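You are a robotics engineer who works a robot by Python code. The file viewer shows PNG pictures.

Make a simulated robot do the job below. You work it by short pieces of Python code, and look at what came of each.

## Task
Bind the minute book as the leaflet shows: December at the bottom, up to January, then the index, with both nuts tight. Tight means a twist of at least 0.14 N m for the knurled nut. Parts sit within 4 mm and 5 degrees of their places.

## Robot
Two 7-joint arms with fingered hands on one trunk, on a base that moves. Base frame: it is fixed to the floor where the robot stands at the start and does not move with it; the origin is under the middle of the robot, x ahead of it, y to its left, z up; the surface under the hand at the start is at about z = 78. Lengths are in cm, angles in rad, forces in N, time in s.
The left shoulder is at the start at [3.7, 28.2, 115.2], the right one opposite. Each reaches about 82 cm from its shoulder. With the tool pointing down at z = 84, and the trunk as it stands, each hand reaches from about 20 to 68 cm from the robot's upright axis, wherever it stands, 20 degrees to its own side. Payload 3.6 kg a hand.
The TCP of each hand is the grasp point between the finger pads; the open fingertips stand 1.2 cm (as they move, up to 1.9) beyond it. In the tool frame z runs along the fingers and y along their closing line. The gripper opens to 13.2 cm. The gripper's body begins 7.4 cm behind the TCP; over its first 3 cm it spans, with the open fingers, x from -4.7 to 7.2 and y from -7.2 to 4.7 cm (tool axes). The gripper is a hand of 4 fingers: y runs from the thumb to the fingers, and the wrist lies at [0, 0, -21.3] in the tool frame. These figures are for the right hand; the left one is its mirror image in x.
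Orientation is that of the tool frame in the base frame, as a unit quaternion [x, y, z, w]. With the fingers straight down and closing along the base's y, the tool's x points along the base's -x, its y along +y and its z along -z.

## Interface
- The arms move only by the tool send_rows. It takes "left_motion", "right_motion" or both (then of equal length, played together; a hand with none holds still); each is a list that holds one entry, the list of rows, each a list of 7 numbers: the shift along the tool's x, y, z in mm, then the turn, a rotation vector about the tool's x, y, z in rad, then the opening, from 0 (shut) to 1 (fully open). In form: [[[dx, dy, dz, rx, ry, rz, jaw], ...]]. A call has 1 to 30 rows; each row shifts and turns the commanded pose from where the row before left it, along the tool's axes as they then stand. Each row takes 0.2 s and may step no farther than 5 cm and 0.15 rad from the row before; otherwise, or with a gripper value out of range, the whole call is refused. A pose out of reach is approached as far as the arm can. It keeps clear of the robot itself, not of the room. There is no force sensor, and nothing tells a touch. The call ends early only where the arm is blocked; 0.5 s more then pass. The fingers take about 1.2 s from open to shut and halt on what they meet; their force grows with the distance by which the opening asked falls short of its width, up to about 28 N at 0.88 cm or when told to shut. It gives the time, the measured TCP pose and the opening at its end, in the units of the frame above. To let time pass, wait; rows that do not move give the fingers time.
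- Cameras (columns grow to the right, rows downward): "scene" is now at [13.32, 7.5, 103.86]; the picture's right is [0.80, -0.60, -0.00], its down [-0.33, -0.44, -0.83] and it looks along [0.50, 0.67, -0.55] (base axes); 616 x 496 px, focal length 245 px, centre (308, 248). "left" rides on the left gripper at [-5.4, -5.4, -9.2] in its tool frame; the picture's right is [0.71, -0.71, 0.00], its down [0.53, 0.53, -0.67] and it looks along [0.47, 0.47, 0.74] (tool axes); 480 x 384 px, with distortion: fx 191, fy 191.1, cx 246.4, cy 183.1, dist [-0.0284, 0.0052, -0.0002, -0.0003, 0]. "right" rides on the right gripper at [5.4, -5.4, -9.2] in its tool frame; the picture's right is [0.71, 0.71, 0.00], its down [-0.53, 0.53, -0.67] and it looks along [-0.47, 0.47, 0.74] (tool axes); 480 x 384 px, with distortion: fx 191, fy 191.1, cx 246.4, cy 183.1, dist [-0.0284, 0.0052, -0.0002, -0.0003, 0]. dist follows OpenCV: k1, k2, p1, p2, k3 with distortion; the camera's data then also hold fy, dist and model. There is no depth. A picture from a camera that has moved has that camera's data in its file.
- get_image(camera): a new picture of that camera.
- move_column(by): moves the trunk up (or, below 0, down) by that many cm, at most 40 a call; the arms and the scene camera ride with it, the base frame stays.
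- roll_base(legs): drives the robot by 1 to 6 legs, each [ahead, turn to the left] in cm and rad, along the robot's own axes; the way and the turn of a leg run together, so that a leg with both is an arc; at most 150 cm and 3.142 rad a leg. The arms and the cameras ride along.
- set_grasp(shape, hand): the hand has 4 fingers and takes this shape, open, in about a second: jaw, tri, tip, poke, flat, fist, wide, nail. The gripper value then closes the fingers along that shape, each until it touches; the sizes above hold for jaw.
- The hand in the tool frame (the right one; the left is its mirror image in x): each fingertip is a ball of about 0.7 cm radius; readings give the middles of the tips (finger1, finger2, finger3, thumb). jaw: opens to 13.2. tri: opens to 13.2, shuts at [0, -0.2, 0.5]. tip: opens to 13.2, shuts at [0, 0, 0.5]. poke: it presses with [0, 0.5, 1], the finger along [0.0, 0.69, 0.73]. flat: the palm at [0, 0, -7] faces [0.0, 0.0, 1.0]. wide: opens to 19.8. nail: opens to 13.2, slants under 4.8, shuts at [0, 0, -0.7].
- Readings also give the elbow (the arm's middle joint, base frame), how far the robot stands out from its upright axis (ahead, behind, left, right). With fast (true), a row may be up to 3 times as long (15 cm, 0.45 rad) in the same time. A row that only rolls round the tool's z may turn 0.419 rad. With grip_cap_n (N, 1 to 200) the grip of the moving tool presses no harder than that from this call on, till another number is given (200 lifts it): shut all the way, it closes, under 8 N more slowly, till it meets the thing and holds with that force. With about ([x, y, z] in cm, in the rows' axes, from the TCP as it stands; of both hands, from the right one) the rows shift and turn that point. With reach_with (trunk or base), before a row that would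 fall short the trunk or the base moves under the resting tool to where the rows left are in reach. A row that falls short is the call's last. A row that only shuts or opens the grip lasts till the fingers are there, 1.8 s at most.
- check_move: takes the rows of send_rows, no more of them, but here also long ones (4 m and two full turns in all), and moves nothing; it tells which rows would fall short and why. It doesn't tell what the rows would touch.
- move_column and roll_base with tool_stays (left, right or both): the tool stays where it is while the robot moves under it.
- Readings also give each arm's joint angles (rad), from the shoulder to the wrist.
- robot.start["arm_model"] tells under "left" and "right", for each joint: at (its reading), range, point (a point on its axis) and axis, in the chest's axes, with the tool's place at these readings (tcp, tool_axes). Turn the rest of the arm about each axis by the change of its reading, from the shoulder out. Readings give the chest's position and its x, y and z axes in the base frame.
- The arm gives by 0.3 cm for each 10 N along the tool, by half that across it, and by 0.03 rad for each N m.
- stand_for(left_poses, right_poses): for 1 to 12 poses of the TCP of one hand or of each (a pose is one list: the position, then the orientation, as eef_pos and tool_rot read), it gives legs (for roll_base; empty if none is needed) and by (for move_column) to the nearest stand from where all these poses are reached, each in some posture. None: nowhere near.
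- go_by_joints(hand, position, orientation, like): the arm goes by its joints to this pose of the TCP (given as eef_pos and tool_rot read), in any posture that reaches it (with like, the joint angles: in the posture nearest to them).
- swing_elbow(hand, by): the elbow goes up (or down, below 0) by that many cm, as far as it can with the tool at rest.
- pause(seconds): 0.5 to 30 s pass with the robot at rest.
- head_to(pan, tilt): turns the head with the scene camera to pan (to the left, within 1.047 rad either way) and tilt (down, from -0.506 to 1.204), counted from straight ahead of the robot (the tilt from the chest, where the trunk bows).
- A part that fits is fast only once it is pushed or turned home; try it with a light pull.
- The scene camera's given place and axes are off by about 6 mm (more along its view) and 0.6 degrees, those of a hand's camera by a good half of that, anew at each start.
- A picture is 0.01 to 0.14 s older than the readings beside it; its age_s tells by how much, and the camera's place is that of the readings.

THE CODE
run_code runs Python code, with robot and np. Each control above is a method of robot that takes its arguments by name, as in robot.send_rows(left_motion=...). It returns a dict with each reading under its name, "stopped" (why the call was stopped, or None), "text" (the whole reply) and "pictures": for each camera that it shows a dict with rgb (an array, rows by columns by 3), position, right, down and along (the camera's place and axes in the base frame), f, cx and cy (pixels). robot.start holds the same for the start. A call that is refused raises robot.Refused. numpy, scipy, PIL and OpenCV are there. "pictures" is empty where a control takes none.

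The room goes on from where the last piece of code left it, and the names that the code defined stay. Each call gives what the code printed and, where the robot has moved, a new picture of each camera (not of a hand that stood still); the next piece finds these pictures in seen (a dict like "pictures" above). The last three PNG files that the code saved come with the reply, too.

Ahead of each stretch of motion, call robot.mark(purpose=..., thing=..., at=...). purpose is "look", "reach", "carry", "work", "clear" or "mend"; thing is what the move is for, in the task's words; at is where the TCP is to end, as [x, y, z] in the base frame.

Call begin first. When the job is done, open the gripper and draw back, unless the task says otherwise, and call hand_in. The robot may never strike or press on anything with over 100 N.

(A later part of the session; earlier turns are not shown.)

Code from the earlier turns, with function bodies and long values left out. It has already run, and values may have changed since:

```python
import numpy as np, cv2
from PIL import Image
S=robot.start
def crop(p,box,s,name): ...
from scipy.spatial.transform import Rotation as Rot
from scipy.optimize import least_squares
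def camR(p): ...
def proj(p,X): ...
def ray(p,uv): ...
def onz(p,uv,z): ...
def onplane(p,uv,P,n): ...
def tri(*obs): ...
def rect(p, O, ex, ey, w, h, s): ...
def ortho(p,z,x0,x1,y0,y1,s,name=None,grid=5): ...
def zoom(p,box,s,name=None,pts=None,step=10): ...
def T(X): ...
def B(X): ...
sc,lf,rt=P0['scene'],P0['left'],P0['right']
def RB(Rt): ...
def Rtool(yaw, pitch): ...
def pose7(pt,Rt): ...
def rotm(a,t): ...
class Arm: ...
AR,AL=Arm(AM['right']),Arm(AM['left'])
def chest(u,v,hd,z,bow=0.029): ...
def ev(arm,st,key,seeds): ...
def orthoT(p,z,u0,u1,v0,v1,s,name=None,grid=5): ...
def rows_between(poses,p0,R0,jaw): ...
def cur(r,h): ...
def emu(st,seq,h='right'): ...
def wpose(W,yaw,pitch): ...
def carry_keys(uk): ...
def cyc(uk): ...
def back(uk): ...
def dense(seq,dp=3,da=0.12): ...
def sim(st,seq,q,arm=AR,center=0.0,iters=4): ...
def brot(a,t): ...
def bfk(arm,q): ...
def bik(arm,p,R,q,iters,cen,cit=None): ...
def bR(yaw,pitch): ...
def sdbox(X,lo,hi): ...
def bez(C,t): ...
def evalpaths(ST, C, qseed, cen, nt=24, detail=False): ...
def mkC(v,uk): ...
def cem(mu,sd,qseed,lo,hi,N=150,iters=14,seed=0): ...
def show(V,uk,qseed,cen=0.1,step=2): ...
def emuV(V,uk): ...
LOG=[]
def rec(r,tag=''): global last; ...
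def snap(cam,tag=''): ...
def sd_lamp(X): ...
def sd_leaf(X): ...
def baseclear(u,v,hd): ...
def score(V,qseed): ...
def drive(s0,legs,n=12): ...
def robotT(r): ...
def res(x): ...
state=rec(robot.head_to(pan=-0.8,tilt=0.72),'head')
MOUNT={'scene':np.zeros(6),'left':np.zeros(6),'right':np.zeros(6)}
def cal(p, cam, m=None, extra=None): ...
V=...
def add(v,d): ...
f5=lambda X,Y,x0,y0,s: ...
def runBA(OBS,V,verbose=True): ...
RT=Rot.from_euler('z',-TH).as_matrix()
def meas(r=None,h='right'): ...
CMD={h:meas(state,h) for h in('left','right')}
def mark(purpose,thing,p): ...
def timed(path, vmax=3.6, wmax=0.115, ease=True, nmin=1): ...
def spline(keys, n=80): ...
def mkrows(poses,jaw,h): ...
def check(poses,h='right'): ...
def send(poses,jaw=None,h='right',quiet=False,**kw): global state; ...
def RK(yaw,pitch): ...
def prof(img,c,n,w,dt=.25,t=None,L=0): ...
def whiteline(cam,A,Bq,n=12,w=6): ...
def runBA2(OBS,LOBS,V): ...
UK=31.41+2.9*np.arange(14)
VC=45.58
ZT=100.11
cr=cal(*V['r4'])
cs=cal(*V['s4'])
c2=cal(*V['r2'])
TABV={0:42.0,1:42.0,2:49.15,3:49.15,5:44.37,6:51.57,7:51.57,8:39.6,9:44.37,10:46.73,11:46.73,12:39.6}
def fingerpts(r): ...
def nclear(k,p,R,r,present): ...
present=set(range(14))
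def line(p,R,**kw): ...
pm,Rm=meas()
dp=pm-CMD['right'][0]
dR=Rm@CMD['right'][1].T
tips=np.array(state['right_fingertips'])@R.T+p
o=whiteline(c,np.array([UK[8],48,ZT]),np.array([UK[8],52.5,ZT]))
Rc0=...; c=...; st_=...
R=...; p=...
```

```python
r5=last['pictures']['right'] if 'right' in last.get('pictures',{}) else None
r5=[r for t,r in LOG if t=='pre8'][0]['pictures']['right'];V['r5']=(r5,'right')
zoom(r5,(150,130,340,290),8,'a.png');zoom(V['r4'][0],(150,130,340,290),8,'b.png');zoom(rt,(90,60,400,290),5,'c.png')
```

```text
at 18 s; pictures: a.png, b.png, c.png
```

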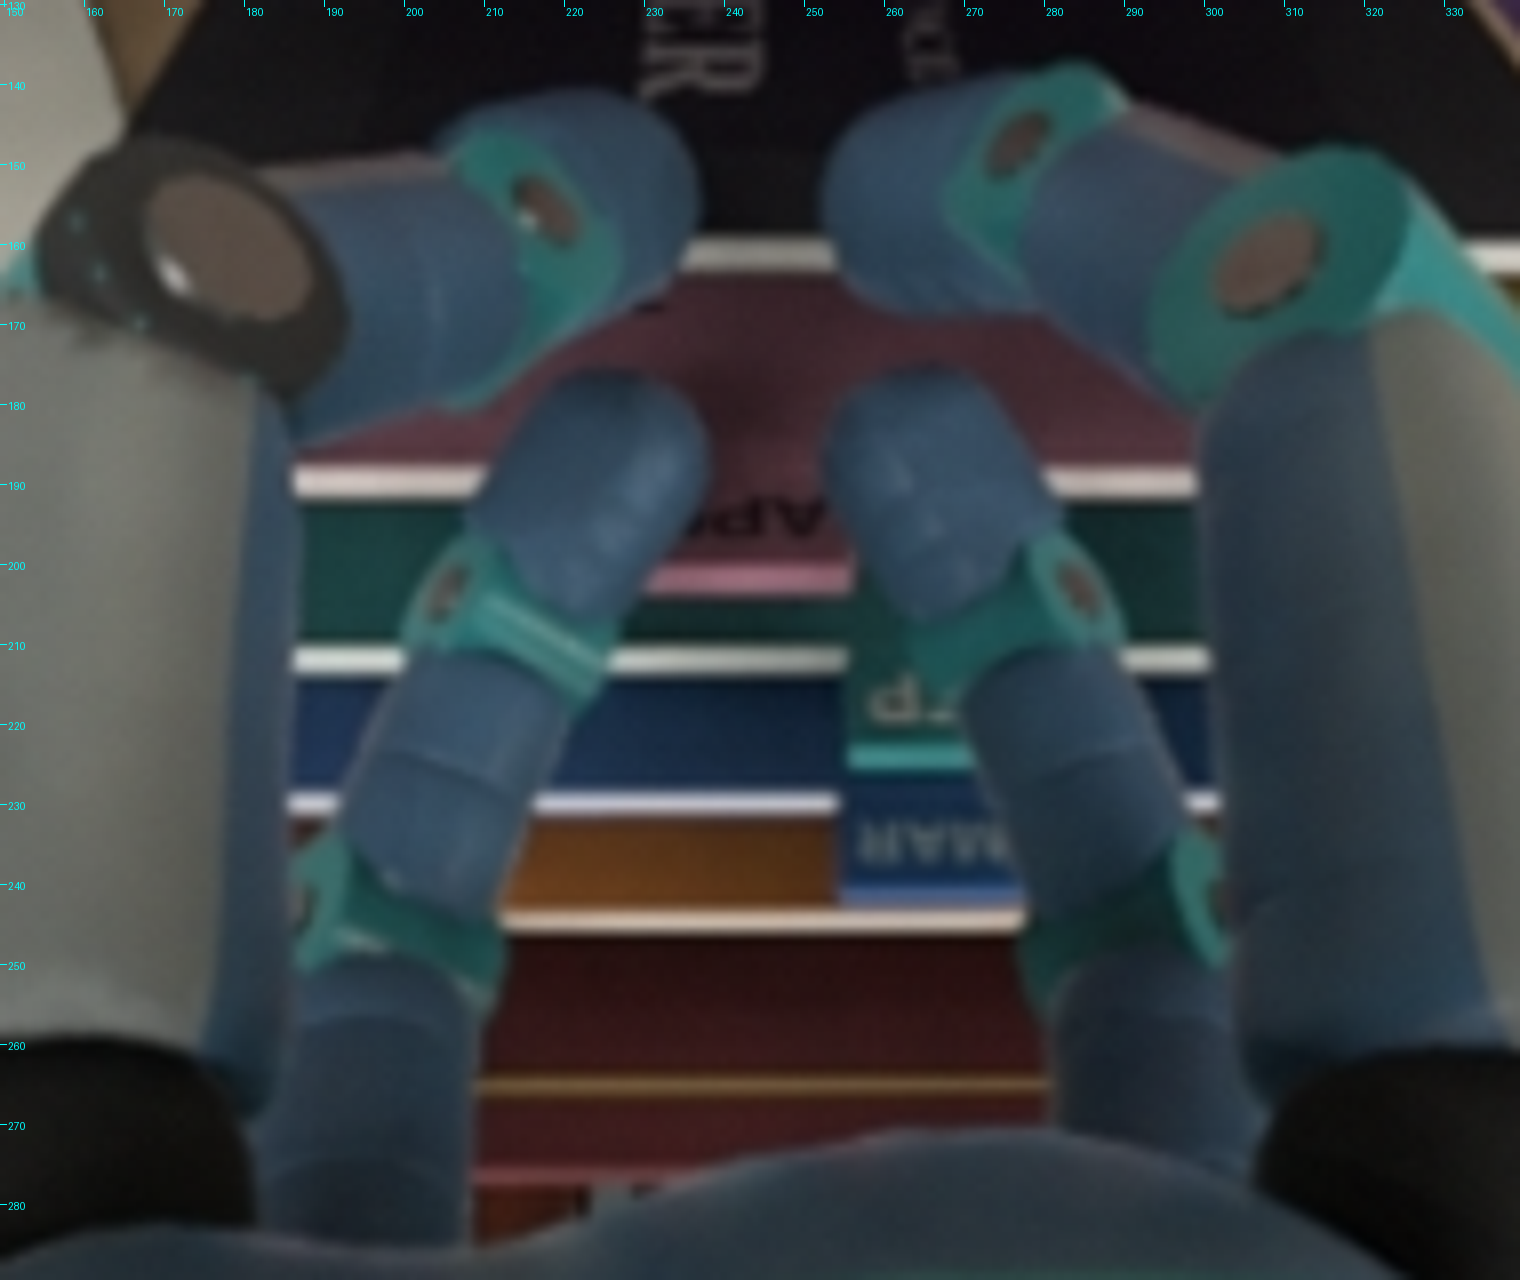

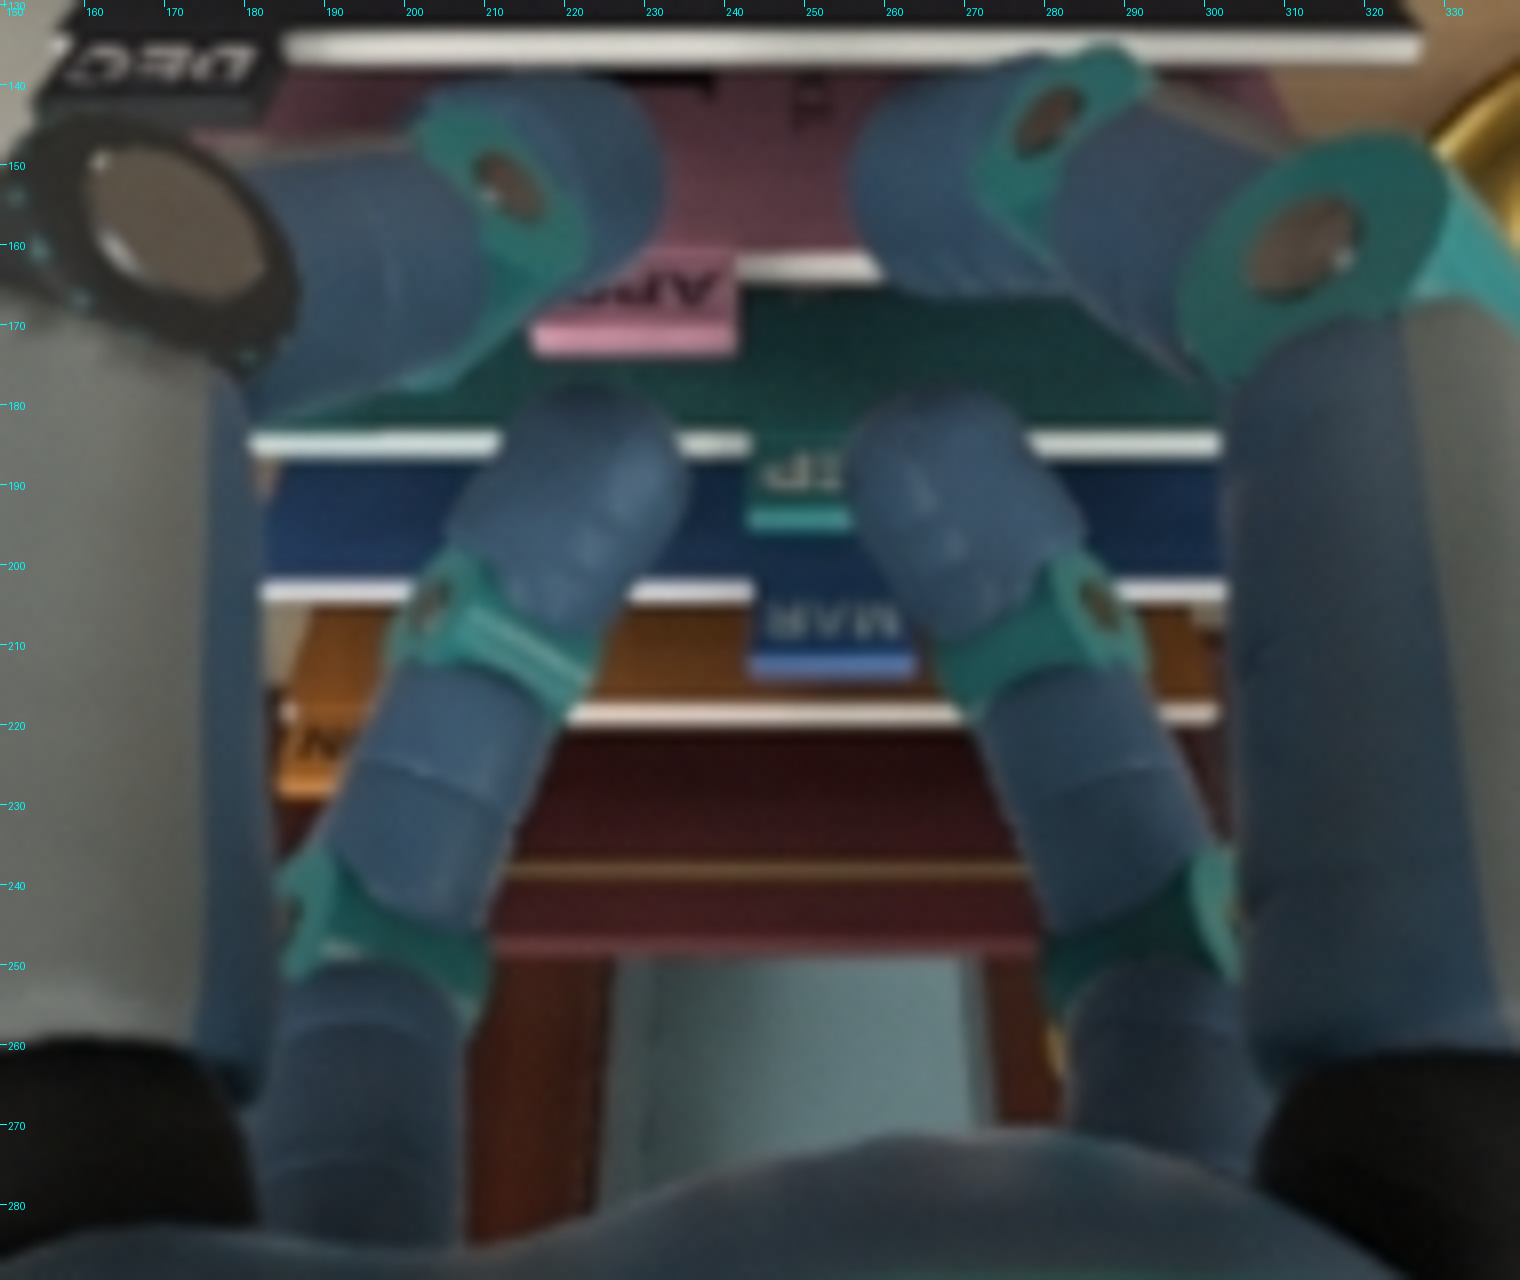

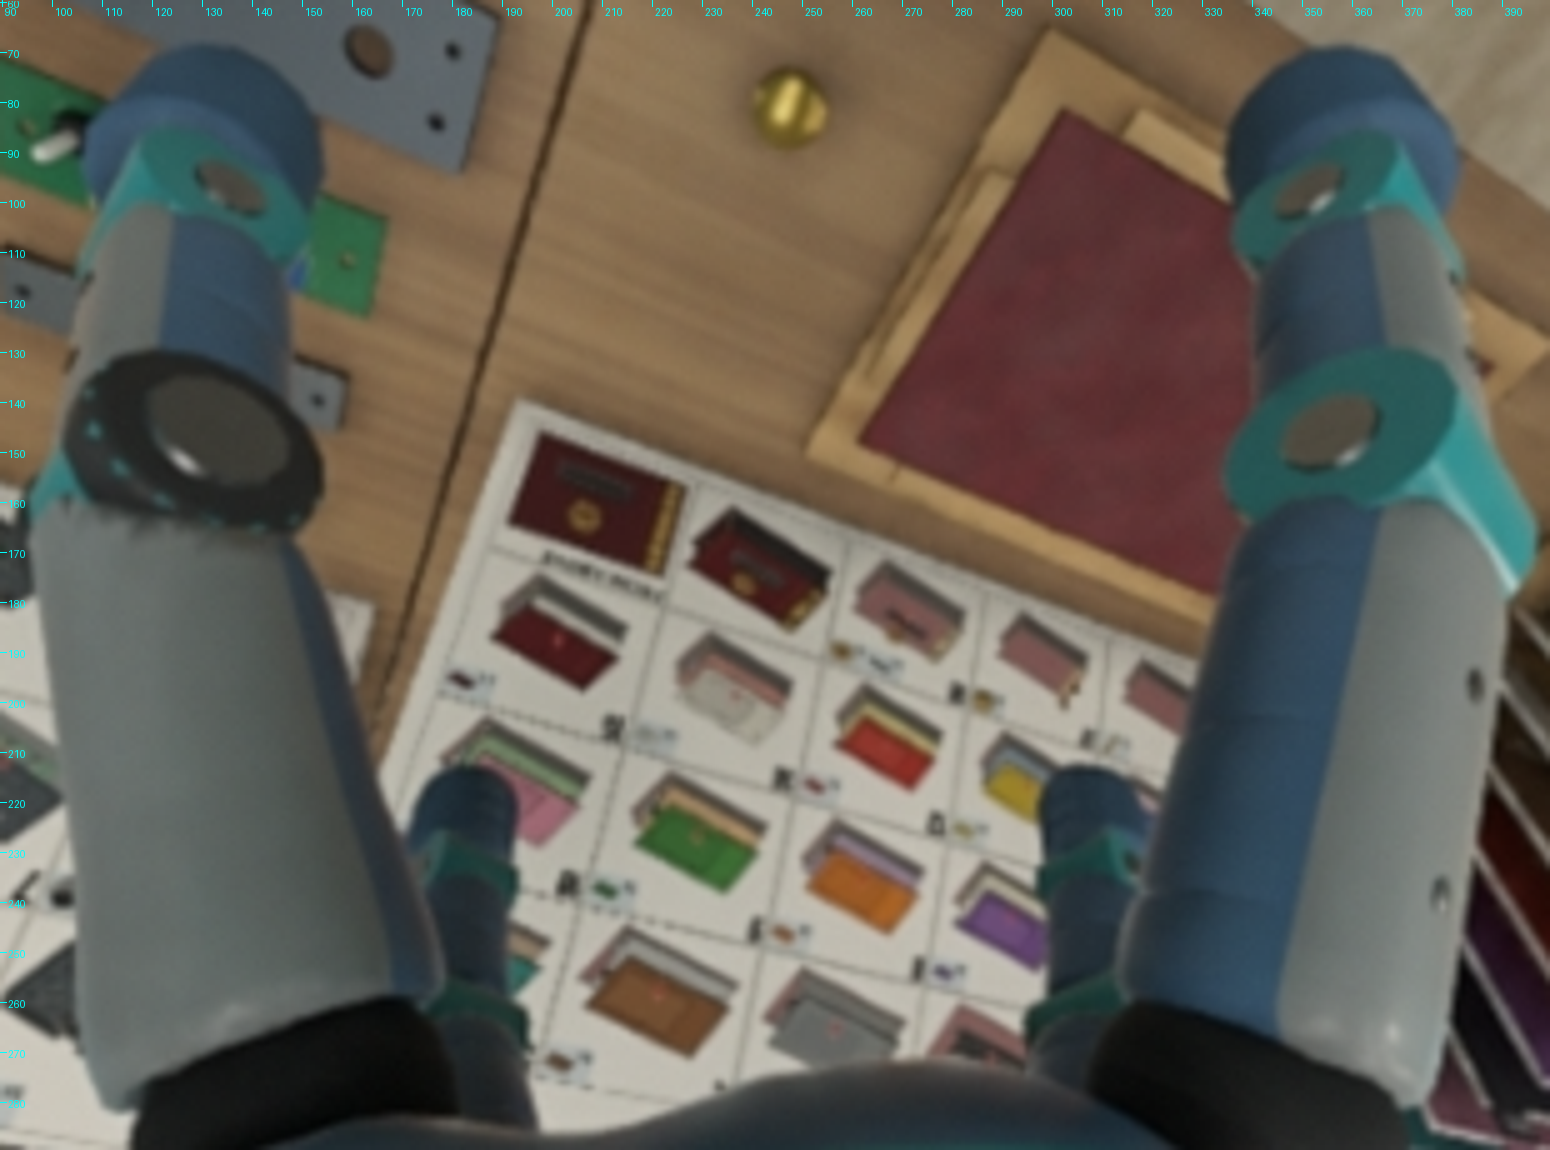

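```python
# nominal camera in tool frame: mean of readings
Ps_,Rs_=[],[]
for tag,r in LOG:
    if 'right_eef_pos' in r:st_=r
    if 'right' in r.get('pictures',{}):
        c=cal(r['pictures']['right'],'right',m=np.zeros(6));p,R=meas(st_);Ps_.append(R.T@(c['position']-p));Rs_.append(R.T@camR(c))
print(np.mean(Ps_,0),Rot.from_matrix(Rs_).mean().as_matrix().T.round(4).tolist())
_a=np.mean(Rot.from_matrix(Rs_).as_matrix()[:,2,2]);_b=np.sqrt((1-_a*_a)/2)
CR0=np.array([[.70711,.70711,0],[-_a*.70711,_a*.70711,-_b*1.41421],[-_b,_b,_a]]).T;CP0=np.array([5.4,-5.4,-9.25])
def toolcam(pic,p=np.zeros(3),R=np.eye(3),m=None):
    m=MOUNT['right'] if m is None else m
    Rc=R@CR0@Rot.from_rotvec(m[:3]).as_matrix();q=dict(pic);q.update(position=p+R@(CP0+CR0@m[3:]),right=Rc[:,0],down=Rc[:,1],along=Rc[:,2]);return q
D=np.array([[(276.5,147.3),(284,203),(205.4,203)],[(280.3,144.4),(286.5,204.7),(203,204.6)],[(351,97.4),(315.5,231.3),(175,231.3)],[(307.5,162.3),(302.5,242.5),(185.8,242.3)]])
m0=MOUNT['right'].copy()
def res(x):
    c=toolcam(r5,m=x[:6]);r=[]
    for i in range(4):
        rr,z=x[8+2*i:10+2*i];h=x[6] if i<3 else x[7]
        r.append(((proj(c,[(rr,-h,z),(h,rr,z),(-rr,-h,z)])-D[i])/(.3 if i<3 else .6)).ravel())
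    t=proj(c,[(7.3,0,.5),(0,-7.3,.5),(0,7.3,.5),(-7.3,0,.5)])
    r.append([(t[0,0]+t[1,0])/2-244.5,(t[2,0]+t[3,0])/2-244.75,t[0,1]-t[1,1]]/np.array([.4,.3,.5]))
    r.append((x[:6]-m0)/[.002,.002,.002,.1,.12,.14]);return np.concatenate(r)
o=least_squares(res,np.r_[m0,.7,.8,3.2,-1.1,3.4,-1.1,7,-2,4.3,-3.7]);print(o.x[:3]*1000,o.x[3:],o.fun.round(1),np.sqrt(np.diag(np.linalg.inv(o.jac.T@o.jac)))[:6]*[1000,1000,1000,1,1,1])
MR=o.x[:6]
def locate(pic,p,R,ks,m=None,verbose=True):
    # tool pose from the white top edges of boards ks (pose reading as prior)
    m=MR if m is None else m;x=np.zeros(6)
    for it in range(2):
        c=toolcam(pic,p+x[:3],Rot.from_rotvec(x[3:]).as_matrix()@R,m);ob=[]
        for k in ks:
            for f,uv,nn,wd in whiteline(c,np.array([UK[k],38.6,ZT]),np.array([UK[k],52.6,ZT]),n=24,w=8):ob.append(([UK[k],38.6+14*f,ZT],uv,nn,k))
        if len(ob)<3:return p,R
        X,uv,nn,kk=[np.array([a[i] for a in ob]) for i in range(4)]
        f=lambda x:((proj(toolcam(pic,p+x[:3],Rot.from_rotvec(x[3:]).as_matrix()@R,m),X)-uv)*nn).sum(1)
        x=least_squares(lambda x:np.r_[f(x)/.4,x/[.12,.12,.12,.002,.002,.002]],x,loss='soft_l1').x
    if verbose:print('locate',x[:3],x[3:]*1000,{int(k):(int((kk==k).sum()),float(np.median(f(x)[kk==k]).round(2))) for k in set(kk)})
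    return p+x[:3],Rot.from_rotvec(x[3:]).as_matrix()@R
print(locate(r5,*meas(),range(13))[0]);print(locate(r5,*meas(),range(13),m=m0)[0])
stA=[r for t,r in LOG if t=='rows'][0];print(locate(V['r4'][0],*meas(stA),range(13))[0]);
```

```text
[ 5.47 -5.35 -9.28] [[0.7061, 0.7081, -0.0], [-0.527, 0.5255, -0.668], [-0.473, 0.4717, 0.7442]]
[-4.28  1.41 -1.76] [ 0.09 -0.02 -0.52  0.68  0.74  3.08 -0.93  3.33 -0.93  6.94 -1.39  4.29 -3.46] [ 1.2  0.3 -0.2  0.1  1.1 -0.4  1.3 -0.1 -1.   0.2  1.6  0.1 -2.3 -1.   0.6  1.  -3.1  0.4 -0.5 -0.7  0.4  0.5  1.1  0.6 -0.1  1.   1.  -2.  -0.3 -0.2 -0.9
 -0.1 -0. ] [1.73 1.59 1.12 0.02 0.12 0.14]
locate [-0.15  0.   -0.14] [ 0.88  3.29 -1.15] {6: (19, -0.05), 7: (19, 0.08), 8: (3, 0.16), 9: (6, -0.04), 10: (6, -0.02), 11: (7, -0.08), 12: (10, -0.14)}
[ 54.33  44.52 102.02]
locate [-0.12  0.   -0.1 ] [ 0.72  0.76 -1.21] {6: (20, -0.04), 7: (19, 0.02), 8: (3, 0.14), 9: (5, -0.06), 10: (5, -0.01), 11: (7, -0.05), 12: (10, -0.08)}
[ 54.36  44.52 102.06]
locate [-0.23  0.    0.08] [ 0.99  5.43 -0.67] {6: (19, -0.06), 7: (19, -0.08), 8: (20, 0.13), 9: (2, -0.06), 10: (10, 0.03), 11: (7, -0.1), 12: (10, -0.08)}
[ 54.62  45.63 105.43]
at 18 s; pictures: none, as the robot has not moved
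```

```python
def rel(ds,jaw=None,R=None,**kw):
    p0,R0=CMD['right'];return send([(p0+np.array(d,float),R0 if R is None else R) for d in ds],jaw,**kw)
rel([(.2,-.12,-.4),(.2,-.12,-1.2),(.2,-.12,-2.0),(.2,-.12,-2.35)])
pic=snap('right','in8');p,R=locate(pic,*meas(),range(13));print(p,state['right_fingertips'])
zoom(pic,(130,100,360,260),6,'a.png');zoom(snap('scene','in8'),(40,110,200,240),8,'b.png')
```

```text
t=18.8 n=4 at [54.6  44.33 99.66] dp [-0.13  0.02  0.16] drot(mrad) [ 4.46 -0.44  4.19] w 2.03 q [1.328, 0.574, -1.319, 1.449, 1.44, -1.44, 0.915] chest 128.16
locate [-0.09  0.    0.05] [-0.52 11.63 -1.48] {6: (19, -0.14), 7: (14, 0.72), 8: (11, -0.28), 9: (2, -0.23), 10: (6, -0.19), 11: (7, -0.02), 12: (7, 0.08)}
[54.52 44.33 99.71] [[1.68, -0.01, 0.48], [0.0, 1.7, 0.47], [-1.75, 0.0, 0.49], [-0.01, -1.71, 0.57]]
at 19 s; pictures: scene, right, a.png, b.png
```

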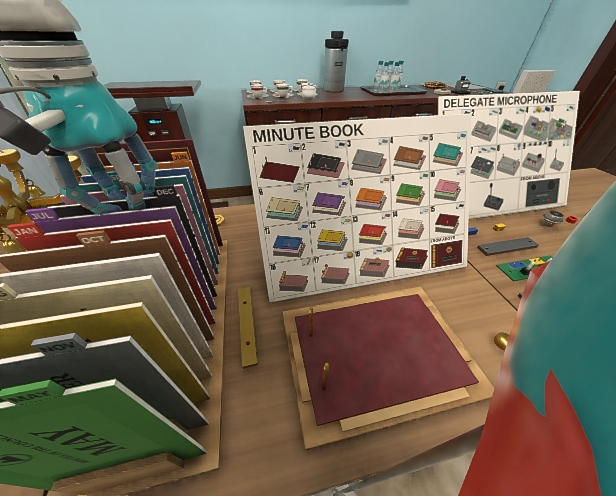

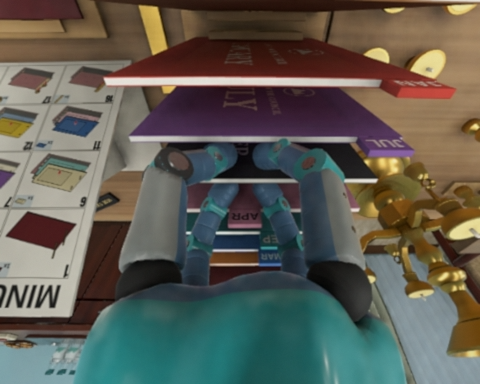

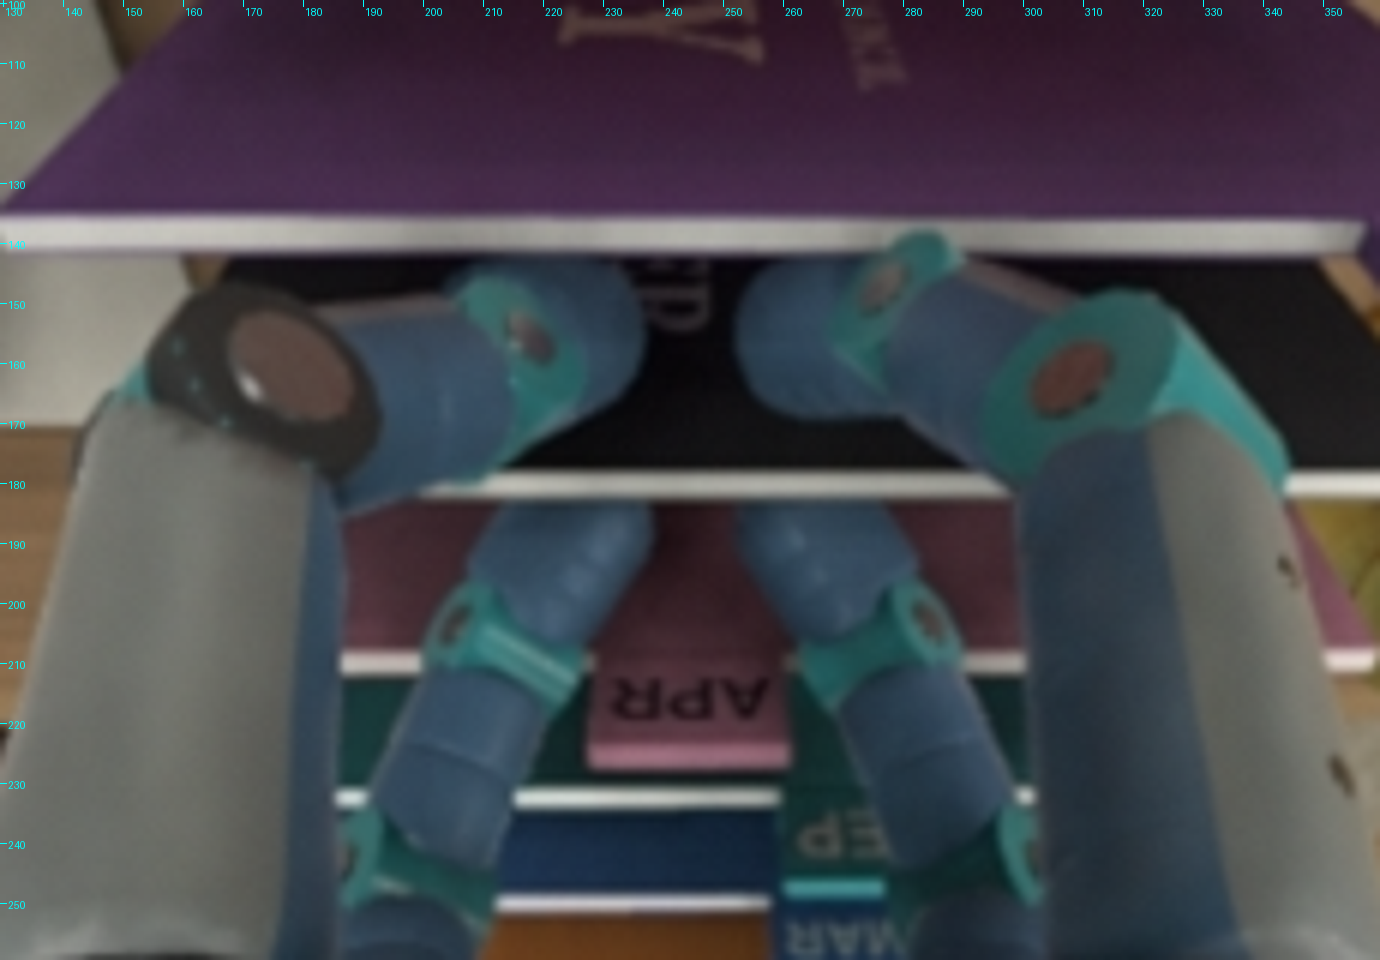

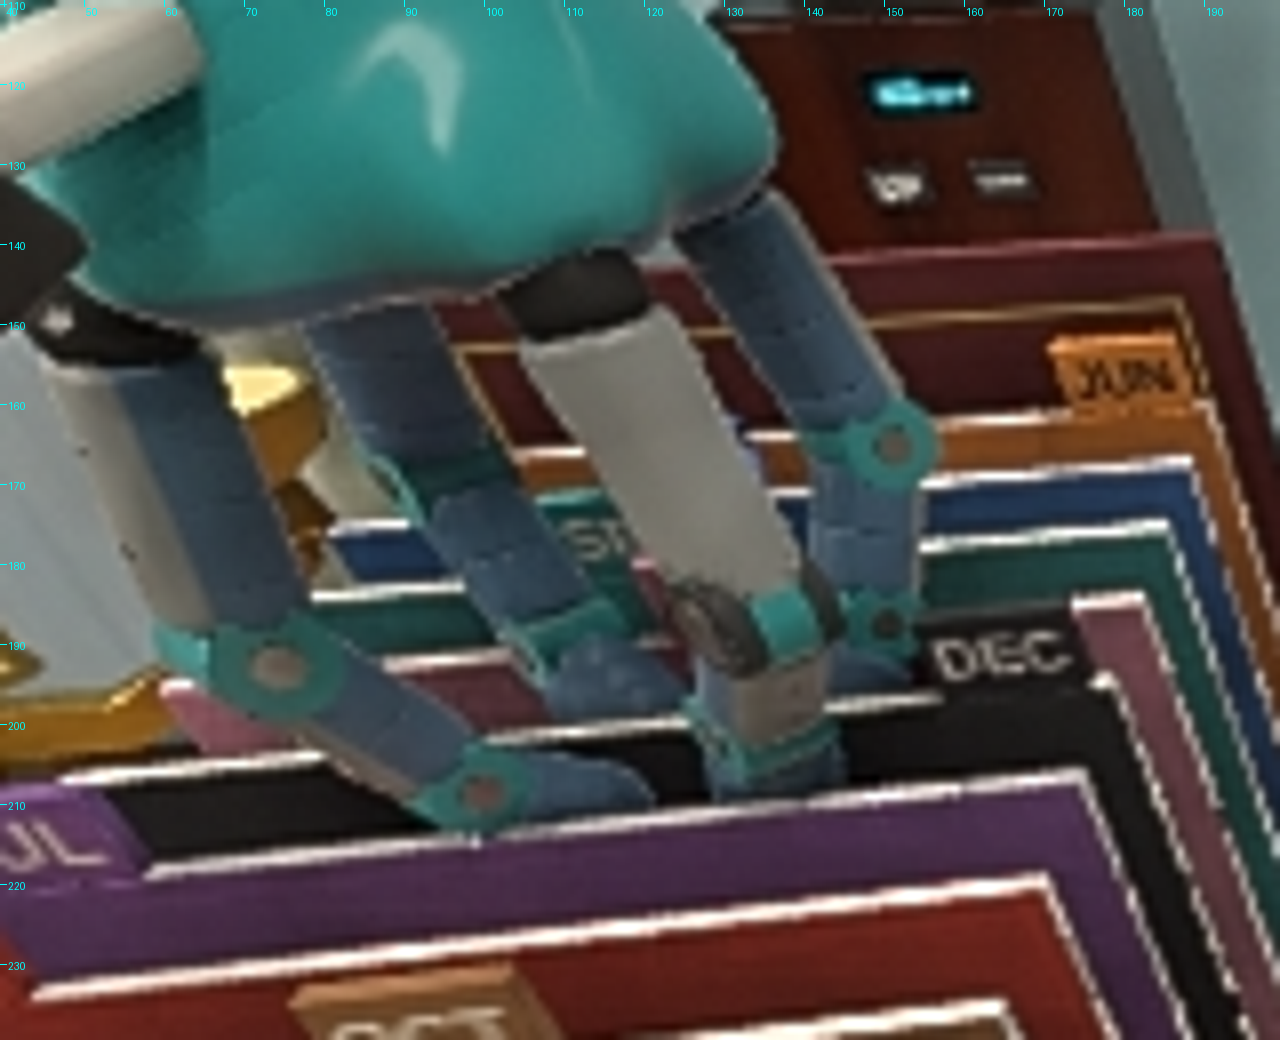

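```python
rel([(0,0,0)],jaw=[0.0]);print(state['right_fingertips'])
picg=snap('right','grip8');pg,Rg=locate(picg,*meas(),[6,9,10,11,12]);print(pg)
zoom(picg,(130,100,360,260),6,'a.png')
```

```text
t=20.5 n=1 at [54.66 44.41 99.65] dp [-0.07  0.1   0.15] drot(mrad) [ 3.39 -2.13  2.24] w 0.5 q [1.33, 0.569, -1.321, 1.445, 1.438, -1.44, 0.918] chest 128.16
[[0.67, 0.01, 0.34], [0.05, 0.93, 0.55], [-0.93, 0.13, 0.41], [0.06, -0.69, 0.48]]
locate [-0.16  0.   -0.08] [ 1.67  2.75 -0.56] {6: (19, -0.01), 9: (4, 0.22), 10: (4, 0.05), 11: (6, -0.01), 12: (7, -0.14)}
[54.5  44.41 99.57]
at 21 s; pictures: scene, right, a.png
```

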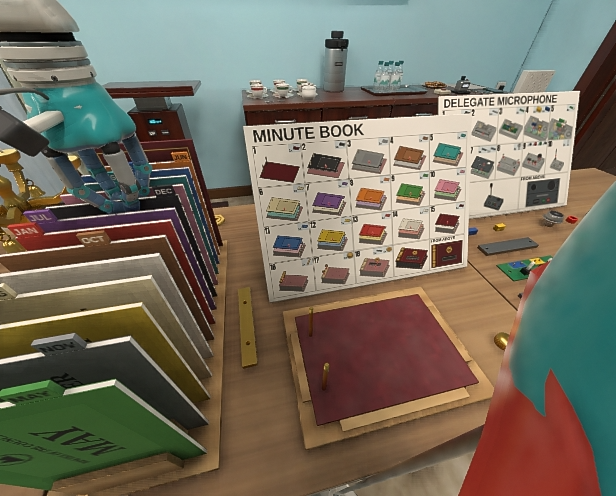

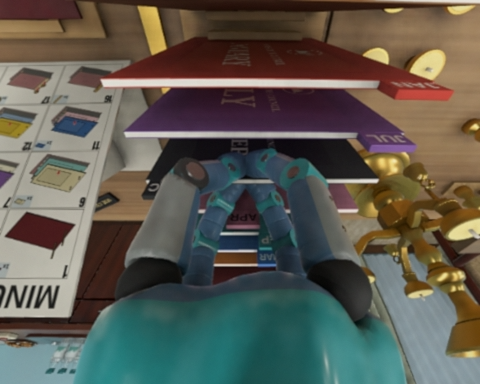

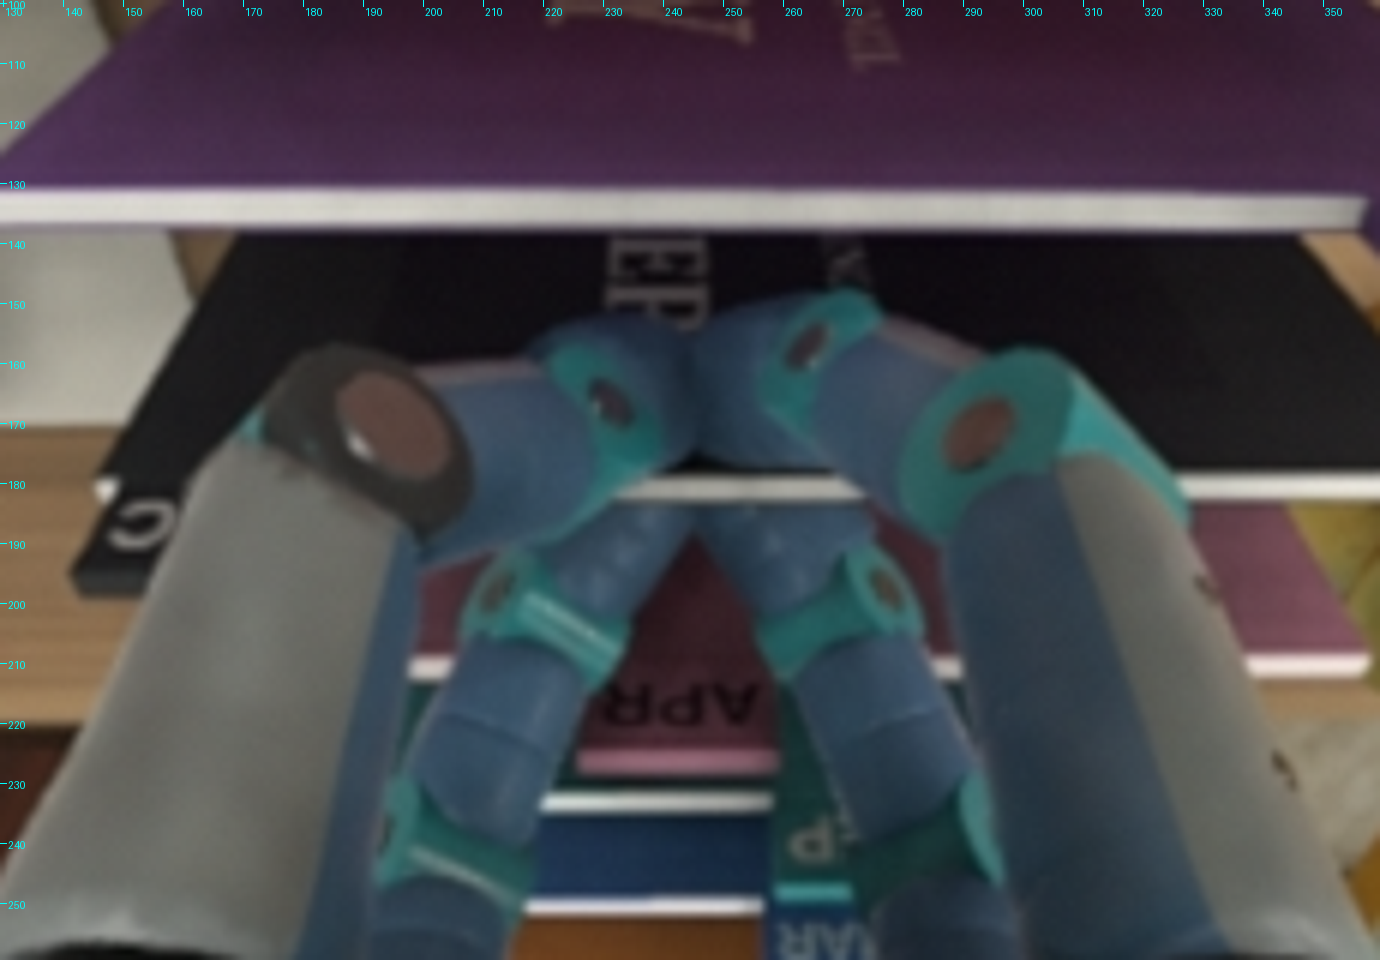

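```python
mark('carry','December board',[38,4.2,88])
p0,R0=CMD['right']
send([(p0+[0,0,d],R0) for d in (.5,1.6,3.4,6,9,12.5,16,19,21.5,23,23.6)]);print(state['right_fingertips'])
picl=snap('right','lift8');scl=snap('scene','lift8')
zoom(picl,(0,0,480,300),3,'a.png',step=20)
```

```text
t=23.3 n=11 at [ 54.72  44.32 123.27] dp [-0.01  0.01  0.17] drot(mrad) [2.76 0.63 2.24] w 0.46 q [1.695, 0.66, -1.129, 1.375, 1.749, -1.794, 0.89] chest 128.2
[[0.67, 0.01, 0.34], [0.05, 0.93, 0.55], [-0.79, 0.03, 0.35], [0.06, -0.76, 0.37]]
at 23 s; pictures: scene, right, a.png
```

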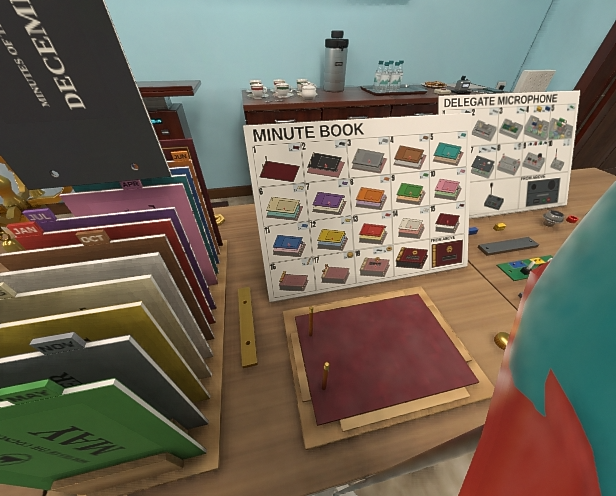

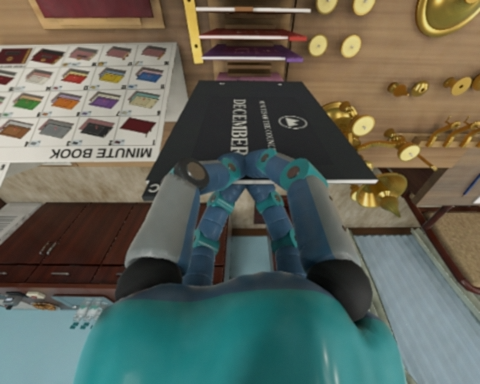

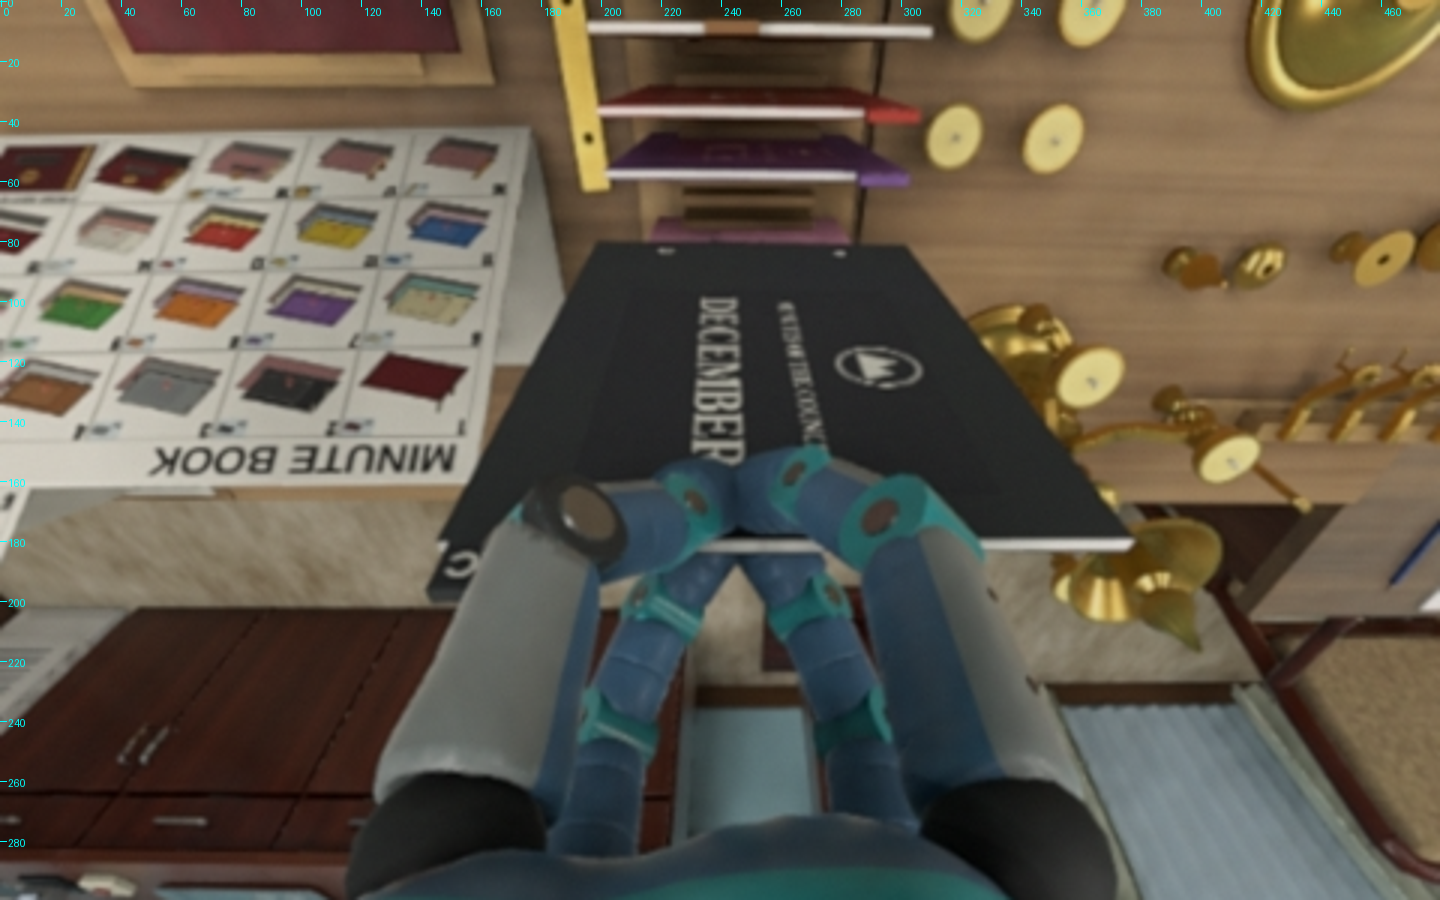

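```python
BW,BL,BT,HA=14.85,21.0,0.4,1.5
def edgept(img,c,n,t,w,thr=14):
    # n points outward; first strong change from the inside
    s,g=prof(img,c,n,w+1.5,t=t,L=1.0)
    d=np.linalg.norm(g[4:]-g[:-4],axis=1);sm=s[2:-2];ok=np.abs(sm)<=w
    mx=d[ok].max()
    if mx<thr:return None
    for i in range(1,len(d)-1):
        if ok[i] and d[i]>=d[i-1] and d[i]>d[i+1] and d[i]>max(thr,.33*mx):
            a=i;b=i
            while a>0 and d[a-1]<d[a] and d[a-1]>.5*d[i]:a-=1
            while b<len(d)-1 and d[b+1]<d[b] and d[b+1]>.5*d[i]:b+=1
            ww=d[a:b+1]-.5*d[i];return (sm[a:b+1]*ww).sum()/ww.sum(),g[max(i-8,0)]
    return None
def outline(dims,n=22):
    L,W,a=dims;o=[]
    for A,Bq,N in(((-a,-W/2),(-a,W/2),(-1,0)),((L-a,-W/2),(L-a,W/2),(1,0)),((-a,-W/2),(L-a,-W/2),(0,-1)),((-a,W/2),(L-a,W/2),(0,1))):
        A,Bq=np.array(A+(0,)),np.array(Bq+(0,))
        for f in np.linspace(.04,.96,n):o.append((A+(Bq-A)*f,(Bq-A)/np.linalg.norm(Bq-A),np.array(N+(0,),float)))
    return o
def handmask(uv):
    u,v=uv
    return (v>144 and 160<u<335) or (v>183 and 130<u<350) or v>250
def edgeobs(cam,pb,Rb,dims,w,mask=None,skip=None,n=22):
    img=cam['rgb'].astype(float);H,W=img.shape[:2];o=[]
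    for X,t,N in outline(dims,n):
        if skip is not None and skip(X):continue
        c=proj(cam,pb+Rb@X)
        if not(5<c[0]<W-5 and 5<c[1]<H-5) or (mask and mask(c)):continue
        tt=proj(cam,pb+Rb@(X+.1*t))-c;tt/=np.linalg.norm(tt);nn=np.array([-tt[1],tt[0]])
        if nn@(proj(cam,pb+Rb@(X+.1*N))-c)<0:nn=-nn
        e=edgept(img,c,nn,tt,w)
        if e:o.append((X,c+nn*e[0],nn,N))
    return [np.array([a[i] for a in o]) for i in range(4)]
def fitboard(cams,pb,Rb,dims,ws=(6,3,2),prior=(.5,.05),pts=None,skip=None,show=None,sig=None):
    # cams: list of (cam,mask)
    for w in ws:
        obs=[edgeobs(c,pb,Rb,dims,w,m,skip) for c,m in cams]
        def f(x,parts=False):
            p=pb+x[:3];R=Rot.from_rotvec(x[3:]).as_matrix()@Rb
            r=[((proj(c,p+o[0]@R.T)-o[1])*o[2]).sum(1) if len(o[0]) else np.zeros(0) for (c,m),o in zip(cams,obs)]
            if parts:return r
            return np.concatenate([a/(.35 if sig is None else sig[i]) for i,a in enumerate(r)]+[x[:3]/prior[0],x[3:]/prior[1]])
        x=least_squares(f,np.zeros(6),loss='soft_l1').x;x=least_squares(f,x,loss='cauchy').x;rr=f(x,True)
        pb=pb+x[:3];Rb=Rot.from_rotvec(x[3:]).as_matrix()@Rb
    info=[]
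    for o,r in zip(obs,rr):
        info.append([(int(m.sum()),float(np.median(r[m]).round(2)) if m.any() else None) for m in [(o[3]==N).all(1) if len(o[0]) else np.zeros(0,bool) for N in([-1,0,0],[1,0,0],[0,-1,0],[0,1,0])]])
    return pb,Rb,info,obs
def pnp(views,pb,Rb):
    def f(x):
        p=pb+x[:3];R=Rot.from_rotvec(x[3:]).as_matrix()@Rb
        return np.concatenate([(proj(c,p+np.array(X,float)@R.T)-np.array(uv)).ravel() for c,X,uv in views]+[x*.01])
    o=least_squares(f,np.zeros(6));return pb+o.x[:3],Rot.from_rotvec(o.x[3:]).as_matrix()@Rb,o.fun[:-6].round(1)
MOUNT['right']=(MR+m0)/2;MOUNT['right'][3]=MR[3]
DIM=(BL,BW,HA)
p,R=meas();Rb=np.array([[0,0,1],[0,1,0],[-1,0,0]],float).T;pb=np.array([UK[8]-.2,VC,ZT-BL+HA+23.6])
ch=toolcam(picl,p,R);cs=cal(scl,'scene')
pb1,Rb1,info,obs=fitboard([(ch,handmask)],pb,Rb,DIM);print(pb1,Rot.from_matrix(Rb1@Rb.T).as_rotvec(),info)
pb2,Rb2,info,obs2=fitboard([(ch,handmask),(cs,None)],pb1,Rb1,DIM);print(pb2,Rot.from_matrix(Rb2@Rb.T).as_rotvec(),info)
zoom(ch,(130,60,390,210),6,'a.png',pts=obs2[0][1]);zoom(cs,(0,100,190,200),8,'b.png',pts=obs2[1][1])
im=rect(cs,pb2+Rb2@[-2.5,8,0],-Rb2[:,1],Rb2[:,0],16,5,90);Image.fromarray(im).save('c.png')
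```

```text
[ 53.99  45.18 104.32] [-0.02  0.03 -0.01] [[(22, -0.06), (4, -0.04), (21, 0.05), (21, 0.07)]]
[ 53.98  45.4  104.23] [-0.02  0.03 -0.04] [[(20, 0.38), (4, 0.39), (21, -0.03), (22, -0.01)], [(18, 0.29), (0, None), (15, 0.2), (0, None)]]
at 23 s; pictures: a.png, b.png, c.png
```

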